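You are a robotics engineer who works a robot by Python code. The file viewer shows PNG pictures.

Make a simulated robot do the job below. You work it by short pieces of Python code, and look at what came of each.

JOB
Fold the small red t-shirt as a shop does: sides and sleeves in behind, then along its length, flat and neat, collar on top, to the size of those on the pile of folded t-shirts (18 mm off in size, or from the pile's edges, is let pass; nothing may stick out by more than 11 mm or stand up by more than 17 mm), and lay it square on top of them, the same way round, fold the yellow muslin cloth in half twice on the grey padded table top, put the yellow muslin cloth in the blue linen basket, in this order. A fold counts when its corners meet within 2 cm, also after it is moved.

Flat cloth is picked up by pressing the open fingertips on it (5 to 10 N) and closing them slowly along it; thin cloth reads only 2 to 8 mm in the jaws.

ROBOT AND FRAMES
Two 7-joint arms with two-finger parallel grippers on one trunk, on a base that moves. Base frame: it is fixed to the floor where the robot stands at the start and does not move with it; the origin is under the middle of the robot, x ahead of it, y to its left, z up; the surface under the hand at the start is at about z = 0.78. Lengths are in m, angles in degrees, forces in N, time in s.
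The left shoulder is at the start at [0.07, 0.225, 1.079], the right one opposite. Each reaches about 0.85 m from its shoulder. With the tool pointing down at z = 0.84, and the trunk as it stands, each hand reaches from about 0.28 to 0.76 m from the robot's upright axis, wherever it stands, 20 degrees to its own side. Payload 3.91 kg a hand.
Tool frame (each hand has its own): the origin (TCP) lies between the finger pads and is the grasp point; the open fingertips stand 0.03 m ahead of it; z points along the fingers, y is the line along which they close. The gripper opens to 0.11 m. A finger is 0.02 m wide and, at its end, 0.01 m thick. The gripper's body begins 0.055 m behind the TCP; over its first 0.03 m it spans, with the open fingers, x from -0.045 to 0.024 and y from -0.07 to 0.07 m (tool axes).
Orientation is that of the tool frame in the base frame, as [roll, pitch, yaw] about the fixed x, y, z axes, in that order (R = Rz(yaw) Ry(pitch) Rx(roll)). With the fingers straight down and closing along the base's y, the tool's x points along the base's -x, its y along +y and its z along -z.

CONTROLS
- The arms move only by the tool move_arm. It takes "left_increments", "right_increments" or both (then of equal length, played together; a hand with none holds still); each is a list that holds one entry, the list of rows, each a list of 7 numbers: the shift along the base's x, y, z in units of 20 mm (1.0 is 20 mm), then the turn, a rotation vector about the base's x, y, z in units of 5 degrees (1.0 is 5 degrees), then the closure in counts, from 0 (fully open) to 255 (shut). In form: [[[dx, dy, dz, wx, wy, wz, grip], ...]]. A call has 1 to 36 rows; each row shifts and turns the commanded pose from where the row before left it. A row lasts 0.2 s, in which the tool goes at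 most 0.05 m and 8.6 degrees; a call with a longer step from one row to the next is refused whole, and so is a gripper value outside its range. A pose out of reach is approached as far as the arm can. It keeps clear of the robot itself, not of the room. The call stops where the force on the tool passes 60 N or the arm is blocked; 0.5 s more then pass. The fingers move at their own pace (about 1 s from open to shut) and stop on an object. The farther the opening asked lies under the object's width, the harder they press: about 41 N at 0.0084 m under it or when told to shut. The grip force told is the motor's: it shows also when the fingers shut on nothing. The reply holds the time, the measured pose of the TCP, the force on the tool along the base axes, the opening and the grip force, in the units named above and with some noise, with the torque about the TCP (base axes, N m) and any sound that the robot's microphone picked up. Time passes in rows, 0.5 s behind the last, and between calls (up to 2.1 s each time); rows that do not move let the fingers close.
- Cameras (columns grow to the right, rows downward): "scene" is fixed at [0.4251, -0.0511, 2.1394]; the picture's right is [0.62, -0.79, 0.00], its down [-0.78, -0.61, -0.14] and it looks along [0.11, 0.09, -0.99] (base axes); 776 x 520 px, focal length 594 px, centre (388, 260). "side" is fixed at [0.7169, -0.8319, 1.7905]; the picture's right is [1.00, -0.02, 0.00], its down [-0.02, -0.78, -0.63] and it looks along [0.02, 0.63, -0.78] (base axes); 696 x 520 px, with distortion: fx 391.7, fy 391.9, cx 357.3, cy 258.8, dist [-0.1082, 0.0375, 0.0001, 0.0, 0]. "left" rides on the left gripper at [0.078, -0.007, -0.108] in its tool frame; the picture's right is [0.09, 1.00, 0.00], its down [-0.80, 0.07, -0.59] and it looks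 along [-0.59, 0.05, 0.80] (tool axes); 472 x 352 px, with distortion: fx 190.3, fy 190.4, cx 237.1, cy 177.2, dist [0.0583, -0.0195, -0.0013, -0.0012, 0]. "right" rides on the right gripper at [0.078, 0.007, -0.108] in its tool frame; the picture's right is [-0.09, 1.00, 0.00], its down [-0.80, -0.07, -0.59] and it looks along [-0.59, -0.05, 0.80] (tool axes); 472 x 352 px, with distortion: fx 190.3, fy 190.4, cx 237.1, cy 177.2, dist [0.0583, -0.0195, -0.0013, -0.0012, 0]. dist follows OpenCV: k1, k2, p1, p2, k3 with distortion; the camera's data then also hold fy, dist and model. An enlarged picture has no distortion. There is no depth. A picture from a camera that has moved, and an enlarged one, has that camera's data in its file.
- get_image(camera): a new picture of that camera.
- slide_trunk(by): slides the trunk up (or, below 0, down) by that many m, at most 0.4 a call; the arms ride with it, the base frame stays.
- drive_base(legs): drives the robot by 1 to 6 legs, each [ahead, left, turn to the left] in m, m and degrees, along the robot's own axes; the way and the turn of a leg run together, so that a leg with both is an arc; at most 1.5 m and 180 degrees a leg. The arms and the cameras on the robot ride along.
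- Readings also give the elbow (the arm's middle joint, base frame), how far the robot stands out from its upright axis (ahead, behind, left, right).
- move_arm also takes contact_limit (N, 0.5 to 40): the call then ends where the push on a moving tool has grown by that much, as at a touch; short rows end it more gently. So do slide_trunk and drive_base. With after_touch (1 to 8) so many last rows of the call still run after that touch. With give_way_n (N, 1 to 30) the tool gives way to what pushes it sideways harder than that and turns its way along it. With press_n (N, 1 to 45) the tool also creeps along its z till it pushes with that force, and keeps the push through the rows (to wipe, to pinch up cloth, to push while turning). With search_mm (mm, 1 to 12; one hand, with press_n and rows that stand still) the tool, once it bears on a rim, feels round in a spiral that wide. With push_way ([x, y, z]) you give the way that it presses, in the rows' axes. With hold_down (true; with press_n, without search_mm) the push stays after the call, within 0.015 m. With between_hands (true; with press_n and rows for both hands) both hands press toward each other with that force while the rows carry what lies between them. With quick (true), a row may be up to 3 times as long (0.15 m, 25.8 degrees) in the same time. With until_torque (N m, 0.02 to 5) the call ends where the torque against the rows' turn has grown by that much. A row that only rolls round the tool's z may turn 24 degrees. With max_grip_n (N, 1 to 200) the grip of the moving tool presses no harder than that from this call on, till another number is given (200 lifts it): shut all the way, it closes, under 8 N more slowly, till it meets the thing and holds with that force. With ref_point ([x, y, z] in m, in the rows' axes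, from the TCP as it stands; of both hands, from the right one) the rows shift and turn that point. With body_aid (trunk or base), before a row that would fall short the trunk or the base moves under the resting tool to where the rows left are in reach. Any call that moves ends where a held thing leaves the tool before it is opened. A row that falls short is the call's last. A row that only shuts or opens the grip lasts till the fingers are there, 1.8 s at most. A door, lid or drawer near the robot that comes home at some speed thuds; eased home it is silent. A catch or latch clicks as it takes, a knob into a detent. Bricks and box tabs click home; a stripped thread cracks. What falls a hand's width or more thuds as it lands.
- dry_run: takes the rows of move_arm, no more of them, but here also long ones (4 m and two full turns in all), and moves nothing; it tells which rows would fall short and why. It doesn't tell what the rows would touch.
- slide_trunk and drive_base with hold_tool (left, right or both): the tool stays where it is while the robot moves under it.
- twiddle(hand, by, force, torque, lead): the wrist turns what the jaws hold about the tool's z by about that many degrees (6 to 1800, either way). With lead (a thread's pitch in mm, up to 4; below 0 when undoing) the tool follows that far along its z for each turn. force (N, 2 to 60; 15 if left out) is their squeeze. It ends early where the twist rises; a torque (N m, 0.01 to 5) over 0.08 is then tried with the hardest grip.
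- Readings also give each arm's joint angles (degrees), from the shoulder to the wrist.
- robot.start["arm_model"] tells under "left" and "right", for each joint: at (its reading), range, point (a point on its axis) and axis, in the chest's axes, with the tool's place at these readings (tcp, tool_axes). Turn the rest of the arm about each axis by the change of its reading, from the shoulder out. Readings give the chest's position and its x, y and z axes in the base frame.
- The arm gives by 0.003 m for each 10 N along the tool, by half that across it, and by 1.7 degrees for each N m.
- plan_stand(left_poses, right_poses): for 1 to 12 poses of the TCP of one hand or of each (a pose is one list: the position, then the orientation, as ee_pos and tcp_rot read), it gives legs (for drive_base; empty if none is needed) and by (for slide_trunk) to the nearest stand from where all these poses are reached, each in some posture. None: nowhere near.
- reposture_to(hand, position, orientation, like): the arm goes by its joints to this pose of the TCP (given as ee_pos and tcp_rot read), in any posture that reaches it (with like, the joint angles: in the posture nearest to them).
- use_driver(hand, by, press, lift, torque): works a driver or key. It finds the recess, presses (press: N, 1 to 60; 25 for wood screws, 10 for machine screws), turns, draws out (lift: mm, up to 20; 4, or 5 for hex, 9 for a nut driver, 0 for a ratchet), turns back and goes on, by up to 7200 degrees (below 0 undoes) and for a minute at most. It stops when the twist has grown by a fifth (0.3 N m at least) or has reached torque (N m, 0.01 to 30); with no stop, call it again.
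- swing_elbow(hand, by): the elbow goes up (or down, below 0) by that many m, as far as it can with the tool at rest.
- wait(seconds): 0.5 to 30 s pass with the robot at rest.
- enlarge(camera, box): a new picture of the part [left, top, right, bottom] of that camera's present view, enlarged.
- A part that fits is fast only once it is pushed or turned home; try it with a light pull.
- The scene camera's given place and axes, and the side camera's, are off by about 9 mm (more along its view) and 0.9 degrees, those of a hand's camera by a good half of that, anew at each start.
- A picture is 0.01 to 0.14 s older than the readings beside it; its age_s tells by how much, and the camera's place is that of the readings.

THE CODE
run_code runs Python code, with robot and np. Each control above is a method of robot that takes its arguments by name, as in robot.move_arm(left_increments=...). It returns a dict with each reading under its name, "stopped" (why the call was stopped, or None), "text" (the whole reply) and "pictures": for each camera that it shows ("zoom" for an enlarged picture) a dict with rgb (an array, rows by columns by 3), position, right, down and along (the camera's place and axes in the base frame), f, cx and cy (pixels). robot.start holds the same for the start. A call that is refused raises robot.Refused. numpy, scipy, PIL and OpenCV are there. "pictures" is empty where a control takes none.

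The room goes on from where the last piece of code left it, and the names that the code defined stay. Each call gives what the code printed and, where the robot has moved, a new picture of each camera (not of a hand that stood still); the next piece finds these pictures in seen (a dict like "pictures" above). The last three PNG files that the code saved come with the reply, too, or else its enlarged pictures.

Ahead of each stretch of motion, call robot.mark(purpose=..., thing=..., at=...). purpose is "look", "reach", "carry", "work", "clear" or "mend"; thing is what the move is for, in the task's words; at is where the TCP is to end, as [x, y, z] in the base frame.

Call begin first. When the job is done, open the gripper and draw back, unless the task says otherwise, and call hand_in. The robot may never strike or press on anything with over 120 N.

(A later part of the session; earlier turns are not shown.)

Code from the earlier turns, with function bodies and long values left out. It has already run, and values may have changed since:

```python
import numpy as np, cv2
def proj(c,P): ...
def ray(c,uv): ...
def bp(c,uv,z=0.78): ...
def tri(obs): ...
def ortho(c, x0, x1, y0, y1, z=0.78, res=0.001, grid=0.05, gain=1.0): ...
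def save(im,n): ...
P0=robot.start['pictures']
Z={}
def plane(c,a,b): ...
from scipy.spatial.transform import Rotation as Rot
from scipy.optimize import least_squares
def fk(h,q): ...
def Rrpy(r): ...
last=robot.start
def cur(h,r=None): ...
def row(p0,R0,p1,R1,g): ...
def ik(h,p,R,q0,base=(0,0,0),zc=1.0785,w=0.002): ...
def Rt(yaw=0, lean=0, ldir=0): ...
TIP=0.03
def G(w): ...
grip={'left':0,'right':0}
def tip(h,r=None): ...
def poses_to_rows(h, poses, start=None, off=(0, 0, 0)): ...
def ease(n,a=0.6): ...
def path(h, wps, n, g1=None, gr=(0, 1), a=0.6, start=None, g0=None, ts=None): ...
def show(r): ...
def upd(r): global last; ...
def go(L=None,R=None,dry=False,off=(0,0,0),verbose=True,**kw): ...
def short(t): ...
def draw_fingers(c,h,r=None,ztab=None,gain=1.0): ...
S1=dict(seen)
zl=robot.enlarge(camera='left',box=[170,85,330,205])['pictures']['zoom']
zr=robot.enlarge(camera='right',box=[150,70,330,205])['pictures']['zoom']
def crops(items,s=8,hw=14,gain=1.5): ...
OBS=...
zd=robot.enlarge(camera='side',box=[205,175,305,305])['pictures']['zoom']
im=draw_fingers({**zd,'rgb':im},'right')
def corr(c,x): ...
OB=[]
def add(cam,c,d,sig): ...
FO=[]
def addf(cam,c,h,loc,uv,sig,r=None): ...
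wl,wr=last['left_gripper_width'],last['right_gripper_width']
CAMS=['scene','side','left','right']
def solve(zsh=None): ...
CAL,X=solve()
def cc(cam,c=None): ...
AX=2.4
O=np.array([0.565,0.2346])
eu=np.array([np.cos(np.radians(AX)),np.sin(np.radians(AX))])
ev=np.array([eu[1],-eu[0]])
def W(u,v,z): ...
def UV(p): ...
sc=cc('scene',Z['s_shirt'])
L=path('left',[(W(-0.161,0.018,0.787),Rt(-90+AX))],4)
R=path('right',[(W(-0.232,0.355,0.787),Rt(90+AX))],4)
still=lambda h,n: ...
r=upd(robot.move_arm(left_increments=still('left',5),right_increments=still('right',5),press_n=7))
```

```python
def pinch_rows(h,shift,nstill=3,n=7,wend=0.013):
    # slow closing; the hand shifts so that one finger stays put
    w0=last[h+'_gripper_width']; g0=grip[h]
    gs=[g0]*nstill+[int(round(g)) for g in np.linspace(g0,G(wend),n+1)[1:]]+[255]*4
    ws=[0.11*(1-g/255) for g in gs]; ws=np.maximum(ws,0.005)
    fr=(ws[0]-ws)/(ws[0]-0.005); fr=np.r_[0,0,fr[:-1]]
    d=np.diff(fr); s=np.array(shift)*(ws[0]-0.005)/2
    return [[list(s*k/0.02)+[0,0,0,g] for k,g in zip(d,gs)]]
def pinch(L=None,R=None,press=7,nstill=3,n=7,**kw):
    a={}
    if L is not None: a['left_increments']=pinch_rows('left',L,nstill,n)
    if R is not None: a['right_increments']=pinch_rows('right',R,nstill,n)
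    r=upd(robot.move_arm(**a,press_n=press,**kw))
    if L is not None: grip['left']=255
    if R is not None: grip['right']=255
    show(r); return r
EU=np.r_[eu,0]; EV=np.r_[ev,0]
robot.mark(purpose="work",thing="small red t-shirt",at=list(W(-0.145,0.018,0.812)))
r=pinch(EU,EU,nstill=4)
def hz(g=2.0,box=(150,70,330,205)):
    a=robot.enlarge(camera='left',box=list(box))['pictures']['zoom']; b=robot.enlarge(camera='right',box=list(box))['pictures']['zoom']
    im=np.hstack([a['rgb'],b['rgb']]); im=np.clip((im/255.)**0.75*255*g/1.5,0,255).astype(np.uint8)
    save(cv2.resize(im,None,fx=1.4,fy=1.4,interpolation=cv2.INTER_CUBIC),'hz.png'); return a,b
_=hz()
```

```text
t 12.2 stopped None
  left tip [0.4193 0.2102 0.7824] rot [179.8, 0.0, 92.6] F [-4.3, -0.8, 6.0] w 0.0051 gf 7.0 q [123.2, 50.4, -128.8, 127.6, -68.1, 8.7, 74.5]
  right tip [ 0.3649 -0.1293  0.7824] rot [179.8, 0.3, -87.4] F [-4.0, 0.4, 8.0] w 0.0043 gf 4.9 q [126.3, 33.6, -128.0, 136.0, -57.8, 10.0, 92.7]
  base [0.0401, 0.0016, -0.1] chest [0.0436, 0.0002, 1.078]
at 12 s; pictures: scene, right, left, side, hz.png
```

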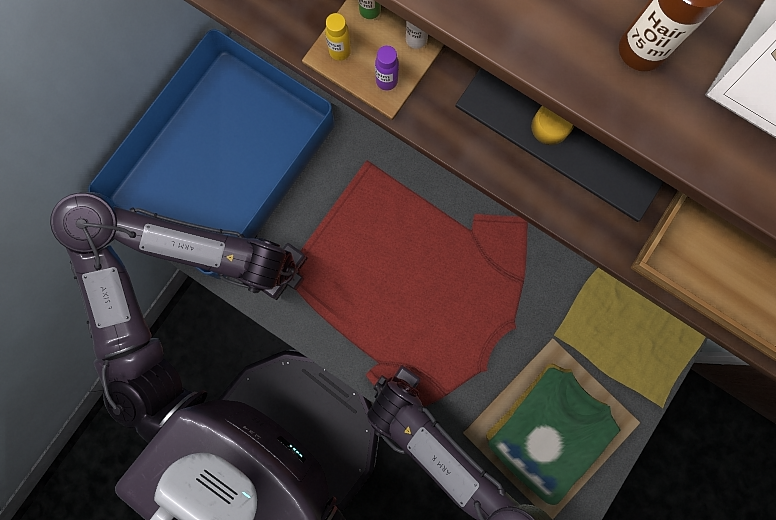

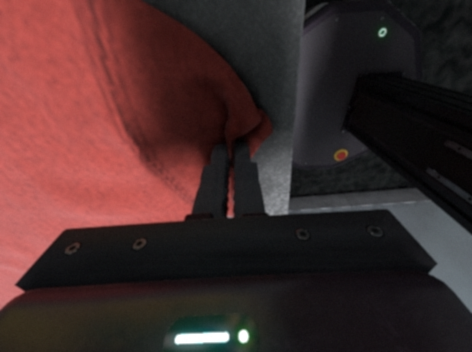

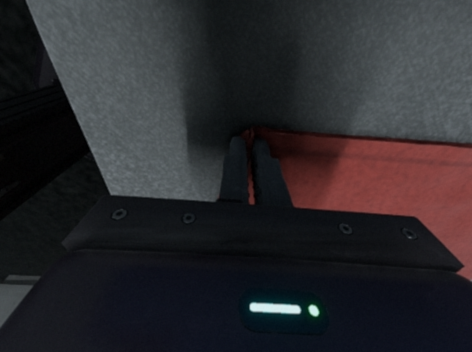

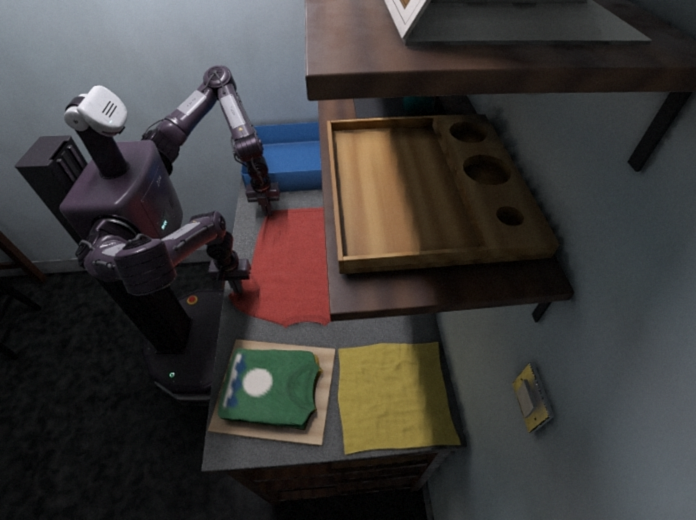

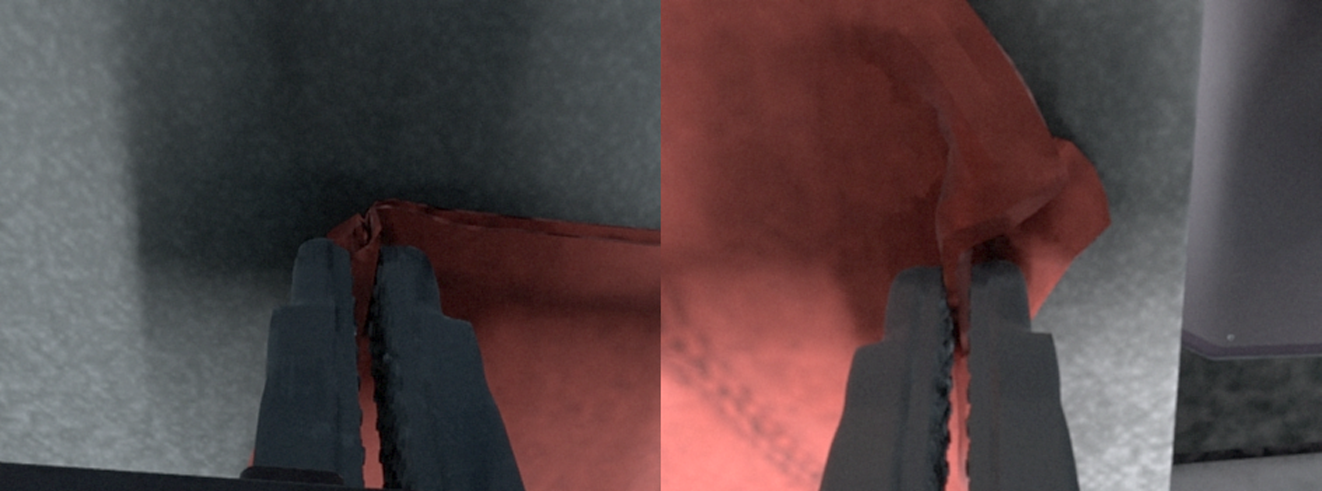

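```python
def orthoUV(c,u0,u1,v0,v1,z=0.781,res=0.0007,grid=0.02,gain=1.4):
    us=np.arange(u1,u0,-res); vs=np.arange(v0,v1,res)
    U,V=np.meshgrid(us,vs,indexing='ij')
    XY=O+U.ravel()[:,None]*eu+V.ravel()[:,None]*ev
    uv=np.nan_to_num(proj(c,np.c_[XY,np.full(U.size,z)]),nan=-10).astype(np.float32)
    im=cv2.remap(np.ascontiguousarray(c['rgb']),uv[:,0].reshape(U.shape),uv[:,1].reshape(U.shape),cv2.INTER_CUBIC)
    im=np.clip(im.astype(float)*gain,0,255).astype(np.uint8)
    if grid:
        ov=im.copy(); gu=np.arange(np.ceil(u0/grid),u1/grid)*grid; gv=np.arange(np.ceil(v0/grid),v1/grid)*grid
        for g in gu: r=int(round((u1-g)/res)); cv2.line(ov,(0,r),(im.shape[1],r),(255,255,255),1)
        for g in gv: q=int(round((g-v0)/res)); cv2.line(ov,(q,0),(q,im.shape[0]),(255,255,255),1)
        im=cv2.addWeighted(ov,0.14,im,0.86,0)
        for g in gu: r=int(round((u1-g)/res)); cv2.putText(im,'%d'%round(g*1000),(2,r+4),0,0.36,(0,255,255),1)
        for g in gv: q=int(round((g-v0)/res)); cv2.putText(im,'%d'%round(g*1000),(q-10,12),0,0.33,(0,255,255),1)
    return im
def zoom(cam,box): return cc(cam,robot.enlarge(camera=cam,box=list(box))['pictures']['zoom'])
def redmask(im):
    a=im.astype(float)+1; return (a[...,0]/(a[...,1]+a[...,2])*2>1.55)&(a[...,0]>25)
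def edges(c,vs,z=0.781,u0=-0.32,u1=0.32):
    im=orthoUV(c,u0,u1,-0.05,0.56,z=z,res=0.0005,grid=0,gain=1); m=redmask(im)
    m=cv2.morphologyEx(m.astype(np.uint8),cv2.MORPH_OPEN,np.ones((5,5),np.uint8))
    for v in vs:
        k=np.nonzero(m[:,int(round((v+0.05)/0.0005))])[0]
        if len(k): print('v %.3f  u %.4f .. %.4f  w %.4f mid %.4f'%(v,u1-k[-1]*0.0005,u1-k[0]*0.0005,(k[-1]-k[0])*0.0005,u1-(k[-1]+k[0])*0.00025))
    return m
zs=zoom('scene',(260,140,560,420))
save(orthoUV(zs,-0.3,0.31,-0.05,0.55),'o1.png')
_=edges(zs,[0.01,0.05,0.1,0.15,0.2,0.25,0.47,0.49])
print('before'); _=edges(cc('scene',Z['s_shirt']),[0.01,0.05,0.1,0.15,0.2,0.25,0.47,0.49])
print(UV(tip('left')),UV(tip('right')))
```

```text
v 0.010  u -0.1560 .. 0.1790  w 0.3350 mid 0.0115
v 0.050  u -0.1645 .. 0.2745  w 0.4390 mid 0.0550
v 0.100  u -0.1745 .. 0.2760  w 0.4505 mid 0.0508
v 0.150  u -0.1805 .. 0.2775  w 0.4580 mid 0.0485
v 0.200  u -0.1840 .. 0.2785  w 0.4625 mid 0.0473
v 0.250  u -0.1865 .. 0.2795  w 0.4660 mid 0.0465
v 0.470  u -0.1150 .. 0.2855  w 0.4005 mid 0.0852
v 0.490  u -0.0690 .. 0.2860  w 0.3550 mid 0.1085
before
v 0.010  u -0.1185 .. 0.1825  w 0.3010 mid 0.0320
v 0.050  u -0.1845 .. 0.2740  w 0.4585 mid 0.0448
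v 0.100  u -0.1845 .. 0.2760  w 0.4605 mid 0.0458
v 0.150  u -0.1845 .. 0.2770  w 0.4615 mid 0.0463
v 0.200  u -0.1840 .. 0.2780  w 0.4620 mid 0.0470
v 0.250  u -0.1840 .. 0.2800  w 0.4640 mid 0.0480
v 0.470  u -0.1320 .. 0.2855  w 0.4175 mid 0.0768
v 0.490  u -0.0680 .. 0.2860  w 0.3540 mid 0.1090
[[-0.1466  0.0183]] [[-0.2152  0.3552]]
at 12 s; pictures: o1.png
```

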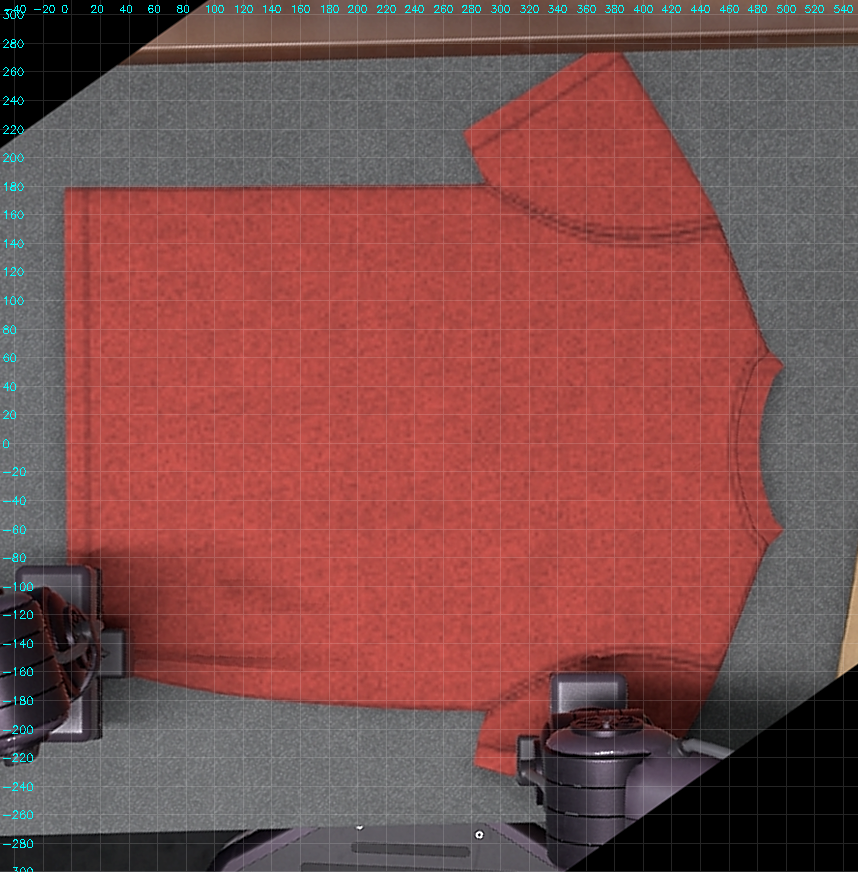

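```python
def arc(uf,r,v,phis,k,z0,z1,Rf,sgn=1,g=255,dv=0):
    out=[]
    for ph in phis:
        a=np.radians(ph); f=ph/180
        out.append((W(uf-sgn*r*np.cos(a),v+dv*f,z0+(z1-z0)*f+k*r*np.sin(a)),Rf(f),g))
    return out
RfL=lambda f:Rt(-90+AX,-30*f,AX); RfR=lambda f:Rt(90+AX,-17*f,AX)
ph1=110*ease(9,0.5); ph2=110+62*ease(6,0.5)
aL=lambda ph:arc(-0.1015,0.045,0.018,ph,0.9,0.784,0.793,RfL)
aR=lambda ph:arc(-0.101,0.114,0.355,ph,0.85,0.784,0.793,RfR)
print(go(aL(np.r_[ph1,ph2,180]),aR(np.r_[ph1,ph2,180]),dry=True))
robot.mark(purpose="work",thing="small red t-shirt",at=list(W(-0.06,0.018,0.82)))
r=go(aL(ph1),aR(ph1))
def views(bs=(260,140,560,420),bd=(200,170,360,340),g=1.5):
    a=zoom('scene',bs); b=zoom('side',bd)
    im=np.hstack([a['rgb'][:517],b['rgb'][:517]]); save(np.clip((im/255.)**0.8*255*g/1.2,0,255).astype(np.uint8),'v.png'); return a,b
_=views(); _=hz(box=(110,40,370,230))
```

```text
every row is in reach
t 15.2 stopped None
  left tip [0.4822 0.2132 0.8246] rot [-161.9, 0.0, 92.2] F [3.7, 1.3, -0.8] w 0.0051 gf 5.8 q [122.2, 33.2, -131.0, 97.0, -75.8, 39.0, 55.9]
  right tip [ 0.5197 -0.1227  0.8777] rot [169.9, -0.1, -87.7] F [0.9, 1.7, -1.8] w 0.0043 gf 4.2 q [129.9, 18.7, -130.3, 94.1, -67.2, 44.6, 65.0]
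  base [0.0402, 0.0016, -0.1] chest [0.0472, 0.0005, 1.0787]
at 15 s; pictures: scene, right, left, side, v.png, hz.png
```

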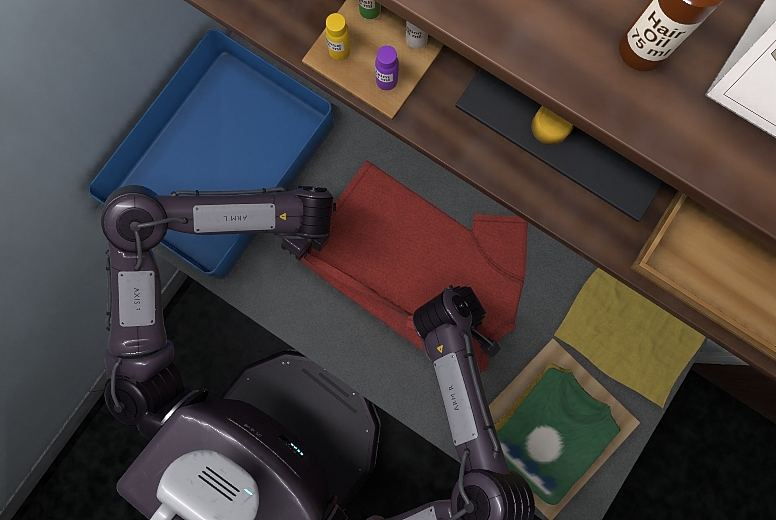

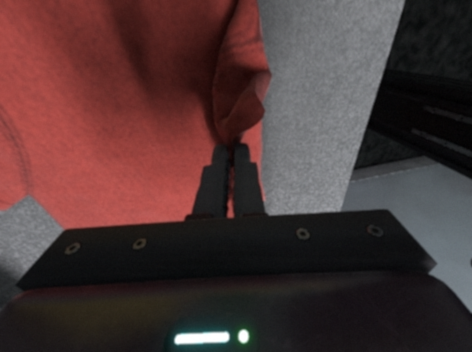

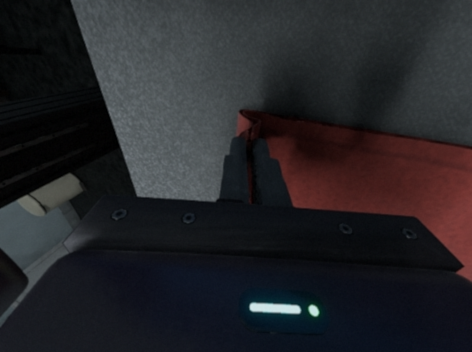

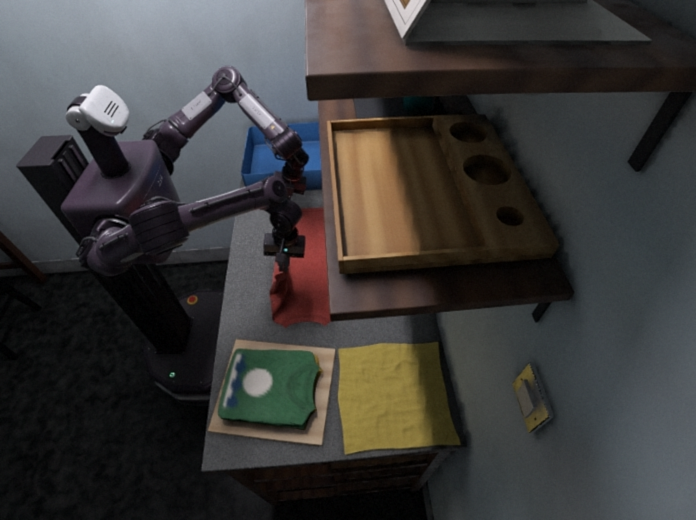

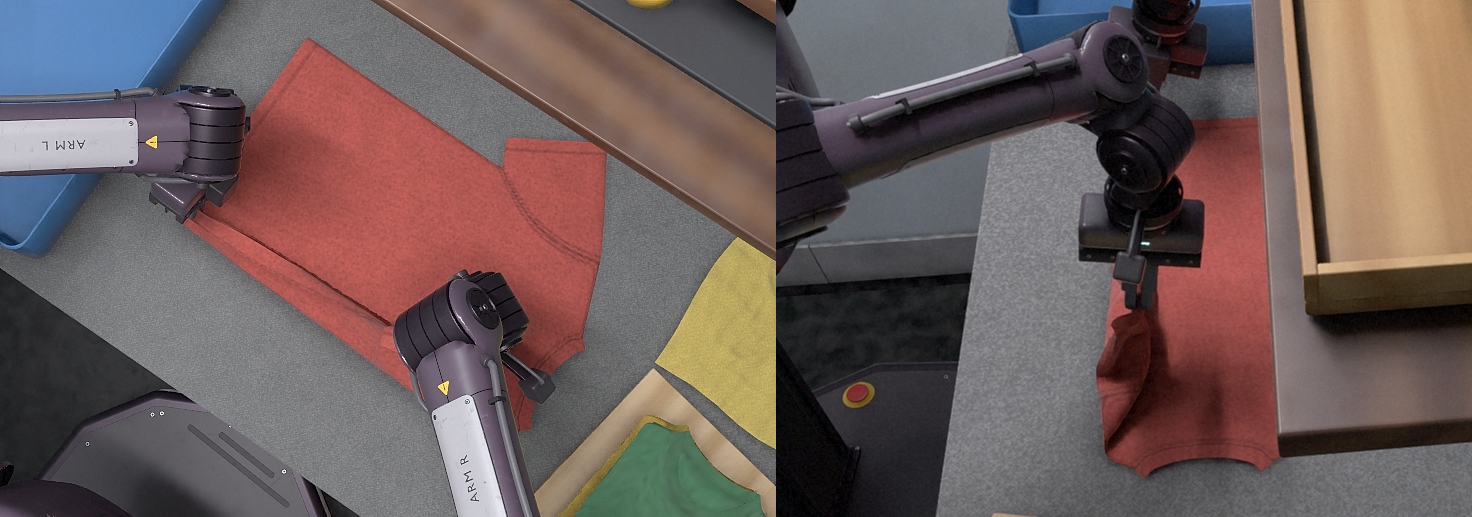

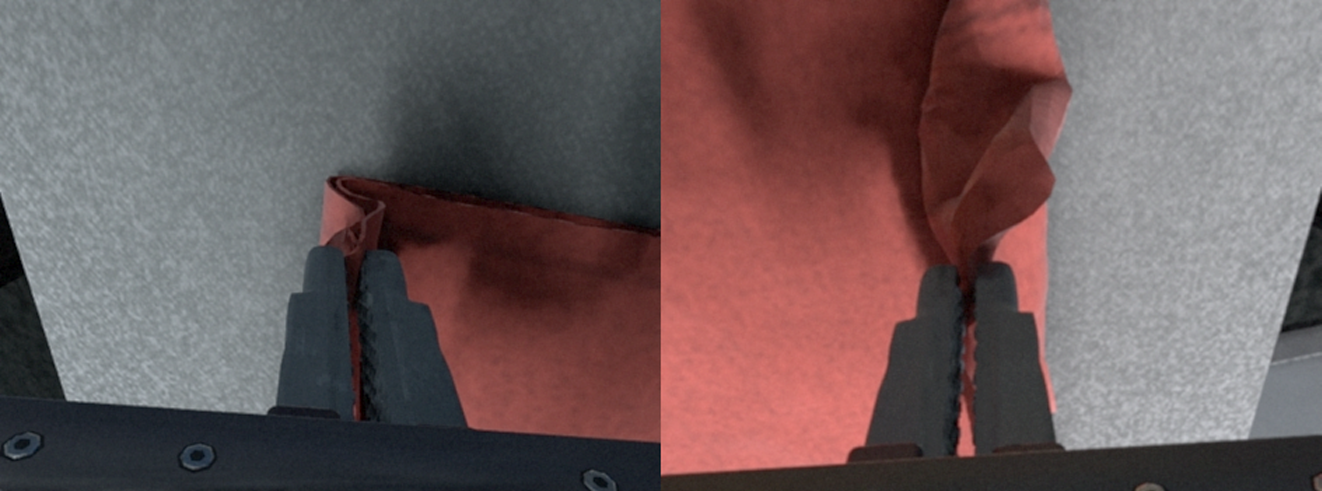

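```python
zs=zoom('scene',(260,140,560,420))
zl=zoom('left',(170,70,330,190)); zr=zoom('right',(140,0,340,170)); zd=zoom('side',(250,240,340,335))
save(np.hstack([orthoUV(zs,-0.2,0.2,-0.05,0.55,z=0.784)]),'o1.png')
save(np.hstack([orthoUV(zl,-0.16,-0.02,-0.04,0.06,z=0.784,res=0.00025,grid=0.01,gain=2.2),orthoUV(cc('right'),-0.16,-0.02,0.3,0.48,z=0.784,res=0.00025,grid=0.01,gain=1.5)]),'o2.png')
save(np.clip(zd['rgb']*1.7,0,255).astype(np.uint8),'o3.png')
print(UV(tip('left')),UV(tip('right')))
```

```text
[[-0.0836  0.0179]] [[-0.0602  0.3551]]
at 15 s; pictures: o1.png, o2.png, o3.png
```

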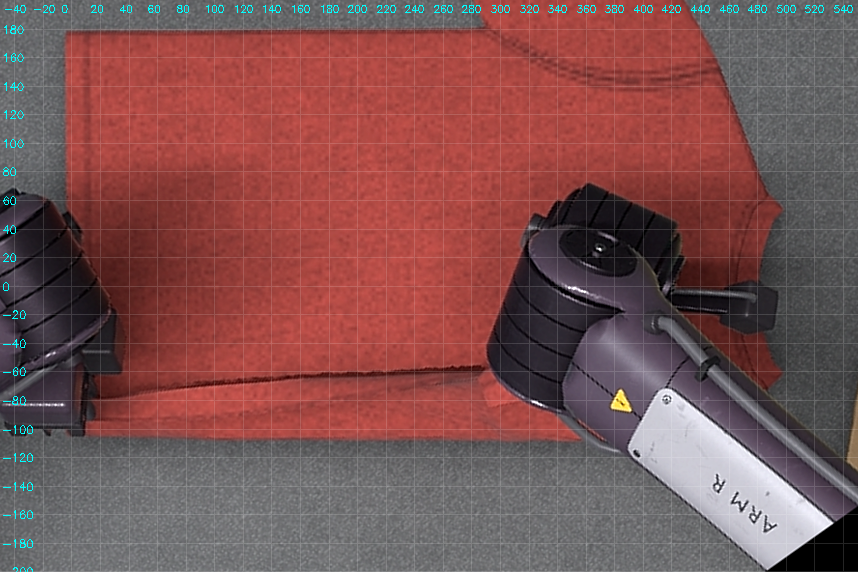

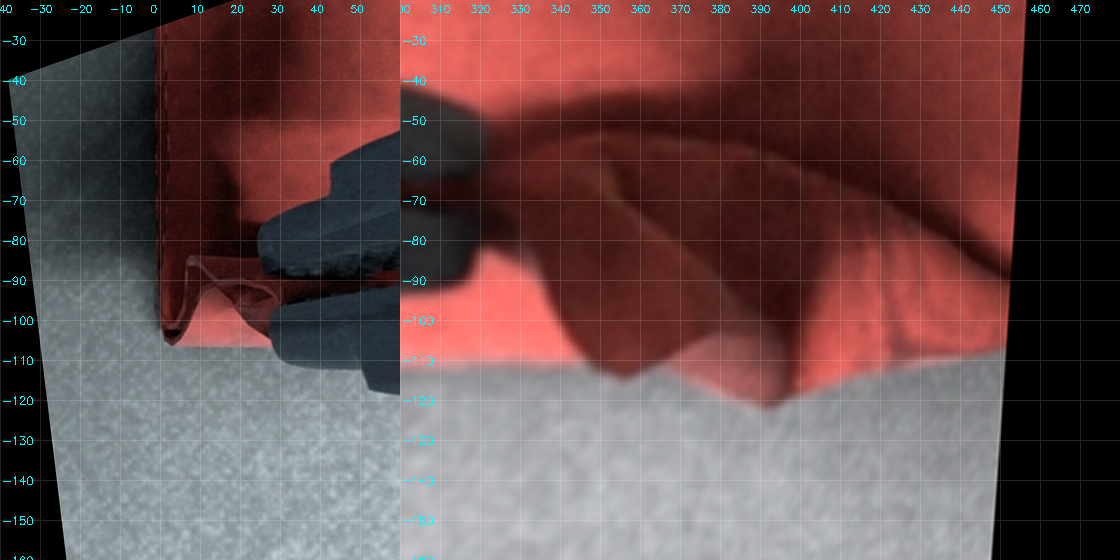

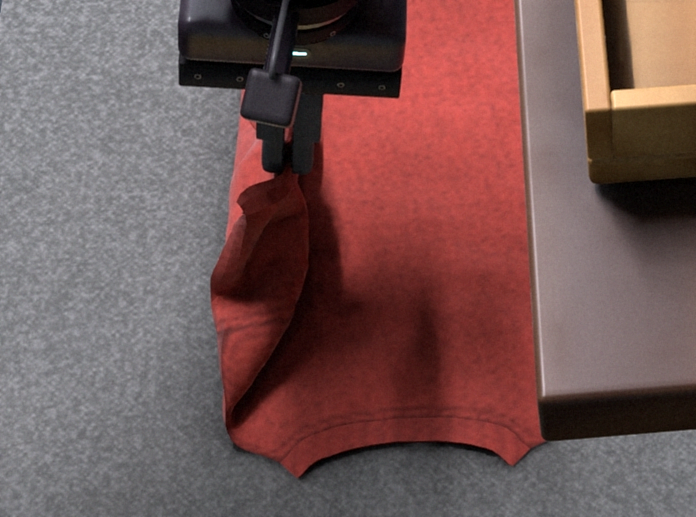

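```python
L=path('left',[(W(-0.060,0.018,0.812),Rt(-90+AX,-26,AX)),(W(-0.046,0.018,0.793),Rt(-90+AX,-32,AX))],8,a=0.5)
R=path('right',[(W(-0.012,0.355,0.845),Rt(90+AX,-15,AX)),(W(0.016,0.355,0.795),Rt(90+AX,-18,AX))],8,a=0.5)
t=go(L,R,dry=True); print(t)
if t.startswith('every'):
    r=go(L,R)
    zs=zoom('scene',(260,140,560,420)); zl=zoom('left',(150,70,330,205)); zd=zoom('side',(250,240,340,335))
    save(orthoUV(zs,-0.2,0.2,-0.05,0.55,z=0.784),'o1.png')
    save(np.hstack([orthoUV(zl,-0.14,0.02,-0.04,0.06,z=0.784,res=0.00025,grid=0.01,gain=2.2),orthoUV(cc('right'),-0.14,0.02,0.3,0.48,z=0.784,res=0.00025,grid=0.01,gain=1.5)]),'o2.png')
    save(np.hstack([np.clip(zd['rgb']*1.7,0,255).astype(np.uint8),cv2.resize(np.clip(zl['rgb']*2.2,0,255).astype(np.uint8),(693,517))]),'o3.png')
```

```text
every row is in reach
t 17.4 stopped None
  left tip [0.5201 0.2143 0.7939] rot [-147.9, -0.2, 92.3] F [0.8, -0.5, -0.8] w 0.0047 gf 5.8 q [110.2, 11.3, -145.3, 64.5, -83.6, 62.2, 32.6]
  right tip [ 0.5959 -0.1193  0.7957] rot [162.5, -0.2, -87.6] F [-0.3, -0.1, 0.7] w 0.0043 gf 3.9 q [111.3, 0.0, -143.5, 58.4, -67.2, 58.8, 48.9]
  base [0.0402, 0.0016, -0.1] chest [0.0479, 0.0004, 1.0795]
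at 18 s; pictures: scene, right, left, side, o1.png, o2.png, o3.png
```

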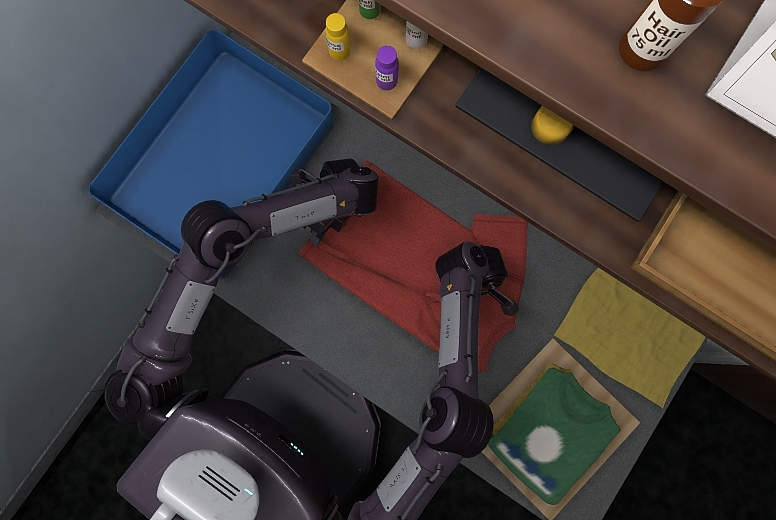

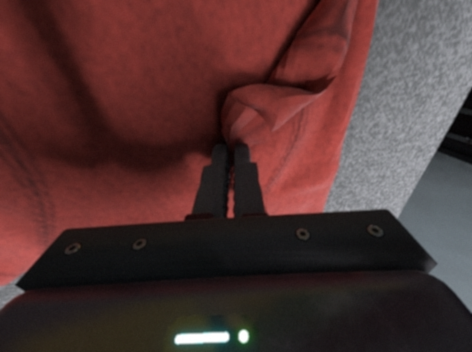

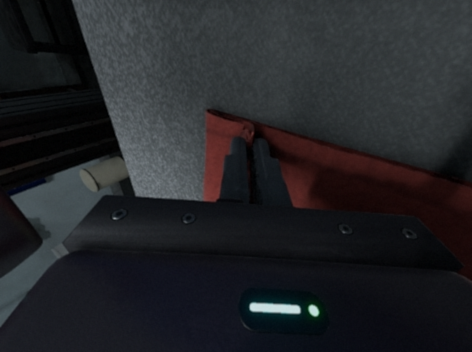

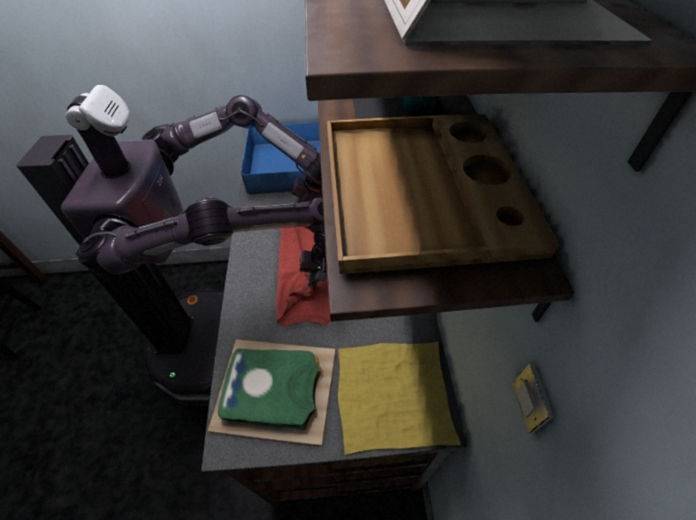

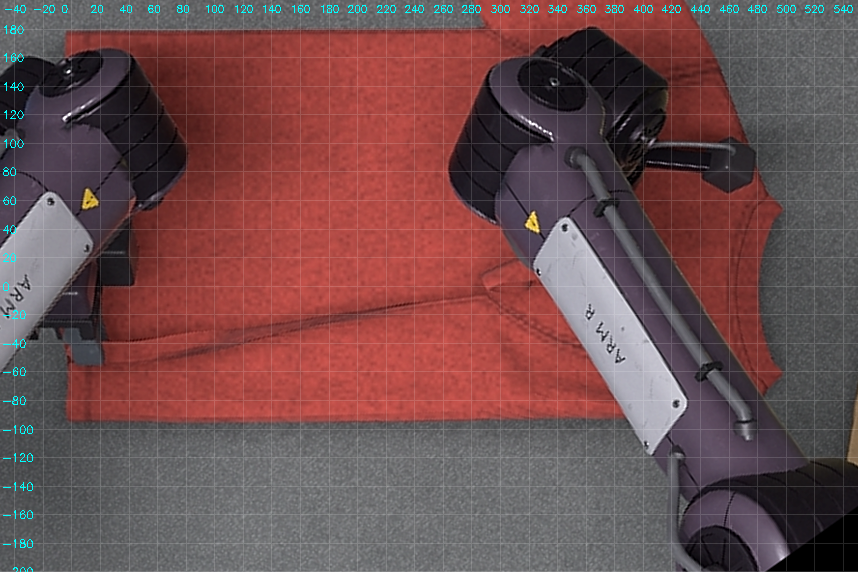

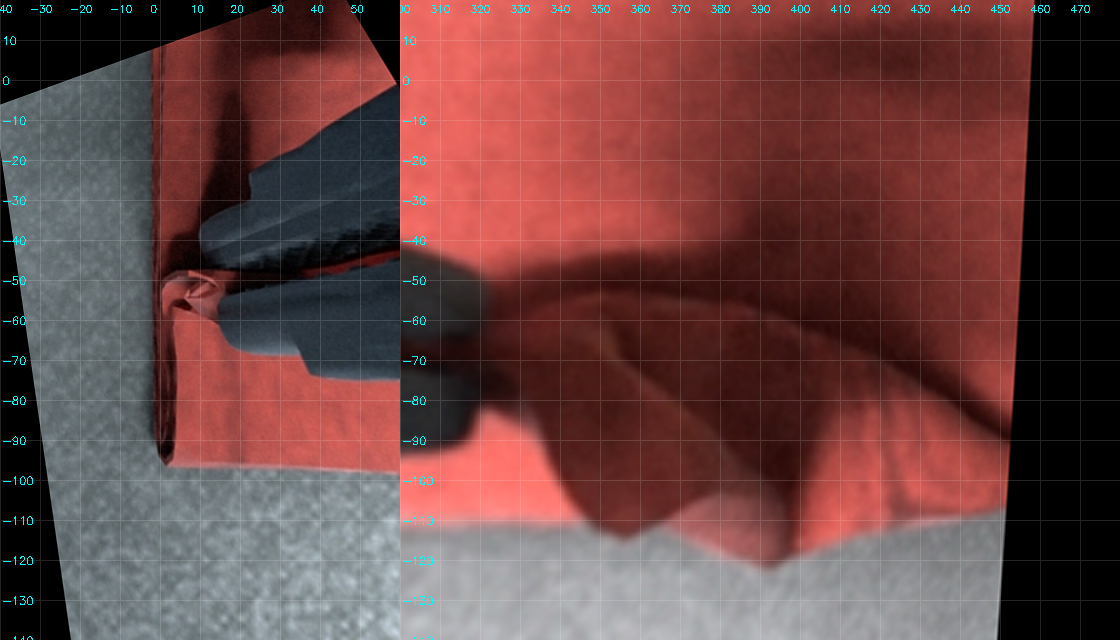

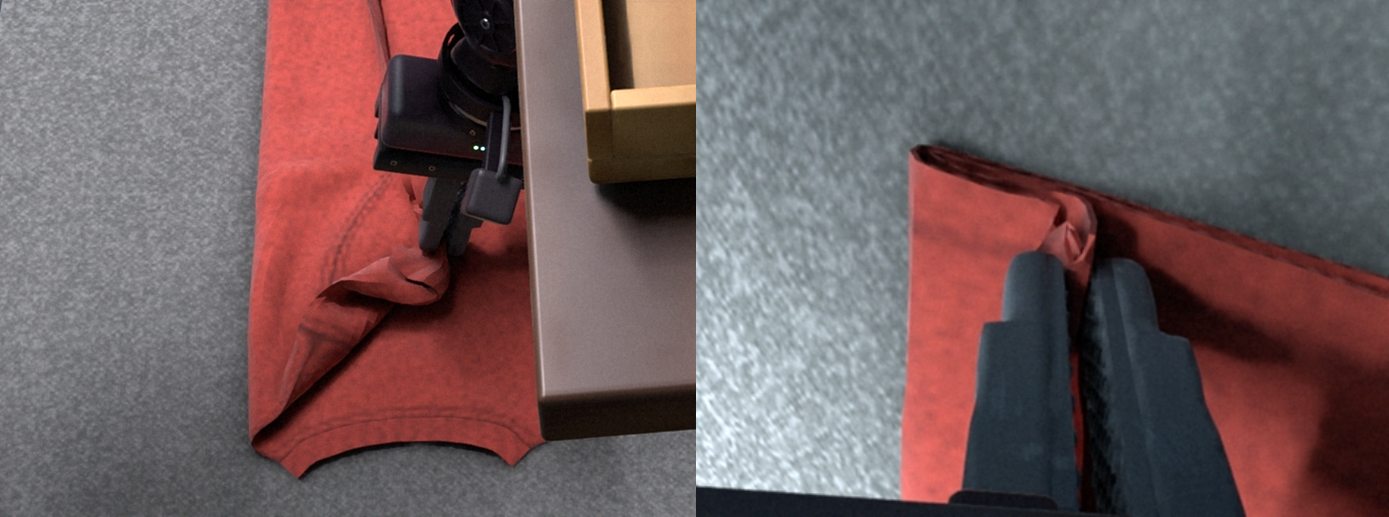

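```python
robot.mark(purpose="clear",thing="small red t-shirt",at=list(W(0.02,0.018,0.87)))
g=G(0.016)
def seq(h,items):
    return [(np.array(p,float),R,gg) for p,R,gg in items]
RL=lambda l:Rt(-90+AX,l,AX); RR=lambda l:Rt(90+AX,l,AX)
L=seq('left',[(W(-0.046,0.018,0.794),RL(-32),g),(W(-0.046,0.018,0.794),RL(-32),g),(W(-0.044,0.018,0.794),RL(-28),g),(W(-0.038,0.018,0.793),RL(-22),g),(W(-0.028,0.018,0.792),RL(-16),g),(W(-0.016,0.018,0.791),RL(-11),g),(W(-0.004,0.018,0.791),RL(-8),g),(W(0.008,0.018,0.792),RL(-6),g),(W(0.020,0.018,0.800),RL(-4),g),(W(0.032,0.018,0.82),RL(-2),G(0.02)),(W(0.044,0.018,0.84),RL(0),G(0.028)),(W(0.05,0.018,0.85),RL(0),G(0.036))])
R=seq('right',[(W(0.016,0.355,0.796),RR(-17),g),(W(0.016,0.355,0.796),RR(-17),g),(W(0.019,0.355,0.795),RR(-15),g),(W(0.027,0.355,0.794),RR(-12),g),(W(0.039,0.355,0.793),RR(-8),g),(W(0.053,0.355,0.792),RR(-5),g),(W(0.067,0.355,0.792),RR(-2),g),(W(0.080,0.355,0.794),RR(0),g),(W(0.088,0.355,0.805),RR(2),g),(W(0.088,0.355,0.83),RR(4),G(0.02)),(W(0.08,0.355,0.855),RR(6),G(0.028)),(W(0.075,0.355,0.865),RR(8),G(0.036))])
t=go(L,R,dry=True); print(t)
if t.startswith('every'):
    r=go(L,R)
    zs=zoom('scene',(260,140,560,420)); zd=zoom('side',(250,240,340,335))
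    save(orthoUV(zs,-0.2,0.2,-0.05,0.55,z=0.784),'o1.png')
    save(np.clip(zd['rgb']*1.7,0,255).astype(np.uint8),'o3.png')
    _=hz(box=(110,10,400,230))
```

```text
every row is in reach
t 21.0 stopped None
  left tip [0.6156 0.2193 0.8494] rot [-179.6, 0.3, 92.3] F [0.4, -0.6, 0.0] w 0.0355 gf 0.0 q [121.4, 27.1, -131.0, 79.8, -69.8, 31.8, 50.7]
  right tip [ 0.6541 -0.1173  0.8644] rot [-172.6, -0.1, -87.4] F [2.0, 0.4, -1.0] w 0.0359 gf 0.1 q [119.0, 15.1, -125.3, 74.3, -66.6, 27.7, 55.9]
  base [0.0402, 0.0016, -0.1] chest [0.0479, 0.0005, 1.0778]
at 21 s; pictures: scene, right, left, side, o1.png, o3.png, hz.png
```

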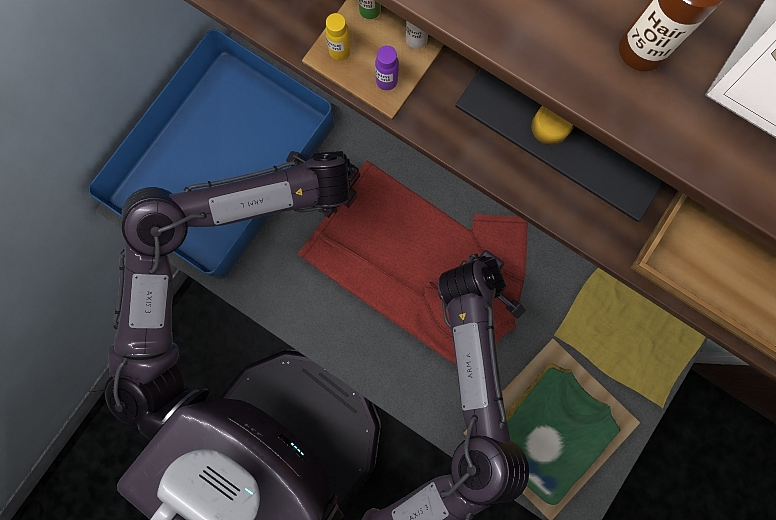

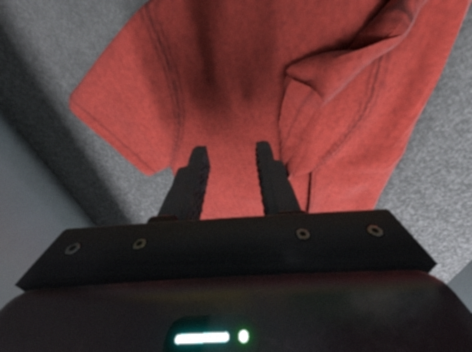

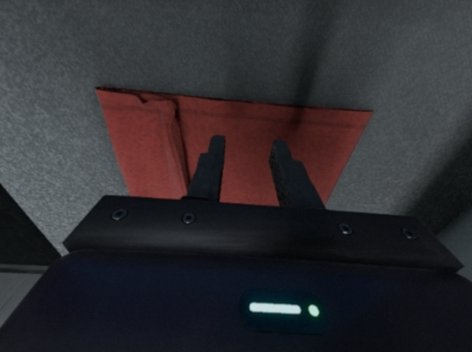

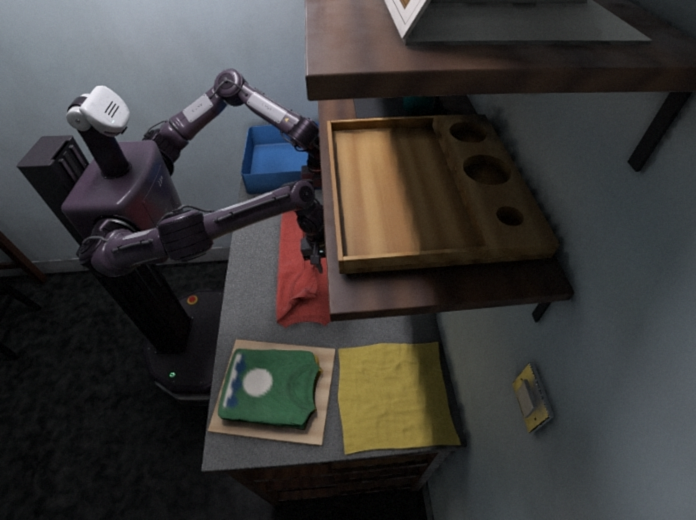

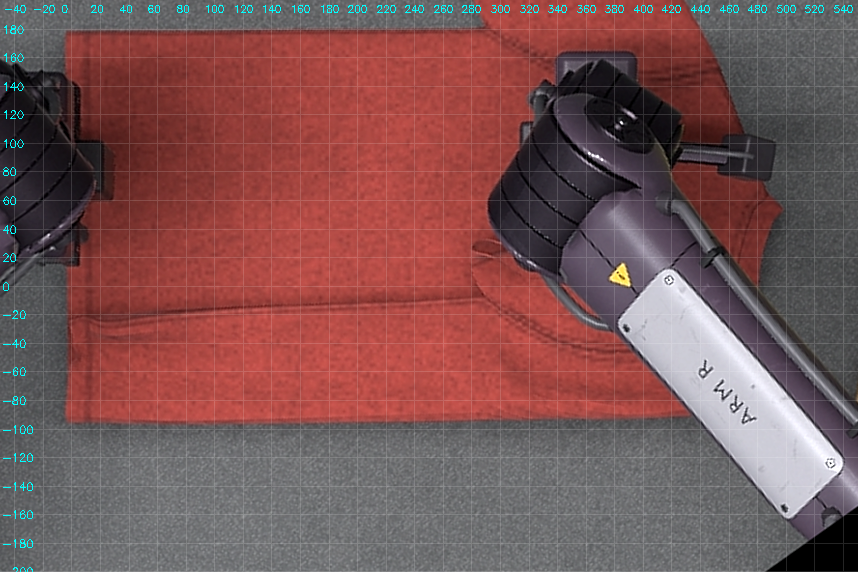

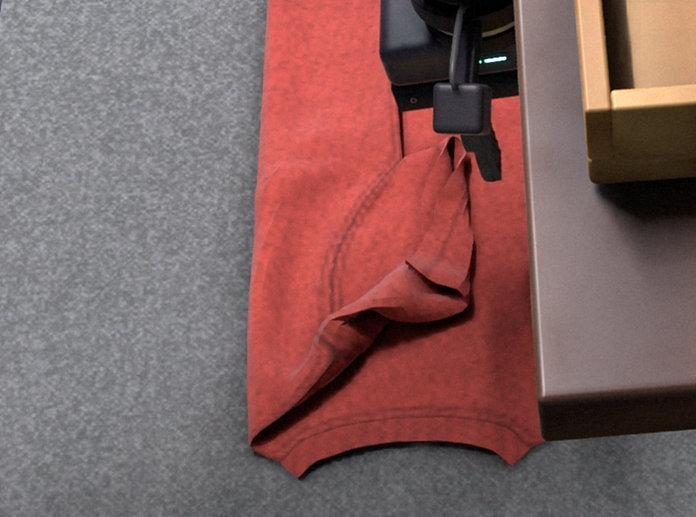

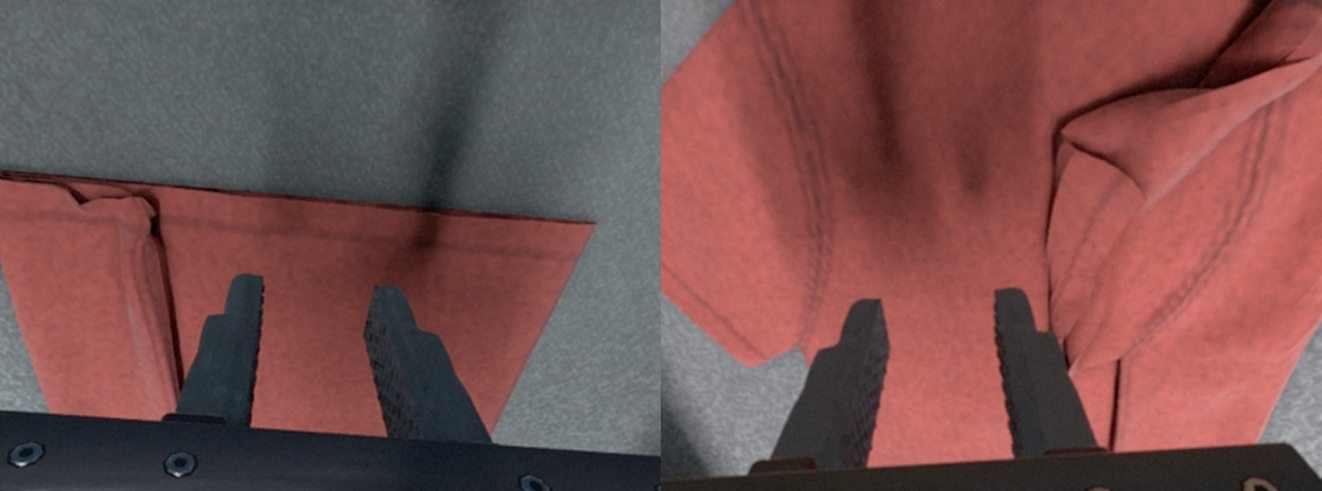

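```python
zr=zoom('right',(250,0,450,190)); zd=zoom('side',(272,258,332,325))
a=cv2.resize(np.clip(zr['rgb']*1.5,0,255).astype(np.uint8),None,fx=2,fy=2,interpolation=cv2.INTER_CUBIC)
save(a,'o1.png'); save(cv2.resize(np.clip(zd['rgb']*1.8,0,255).astype(np.uint8),None,fx=1.5,fy=1.5,interpolation=cv2.INTER_CUBIC),'o2.png')
save(np.hstack([orthoUV(zr,-0.12,0.08,0.26,0.50,z=0.79,res=0.0004,grid=0.01,gain=1.5),orthoUV(zd,-0.12,0.08,0.26,0.50,z=0.79,res=0.0004,grid=0.01,gain=1.8)]),'o3.png')
```

```text
at 21 s; pictures: o1.png, o2.png, o3.png
```

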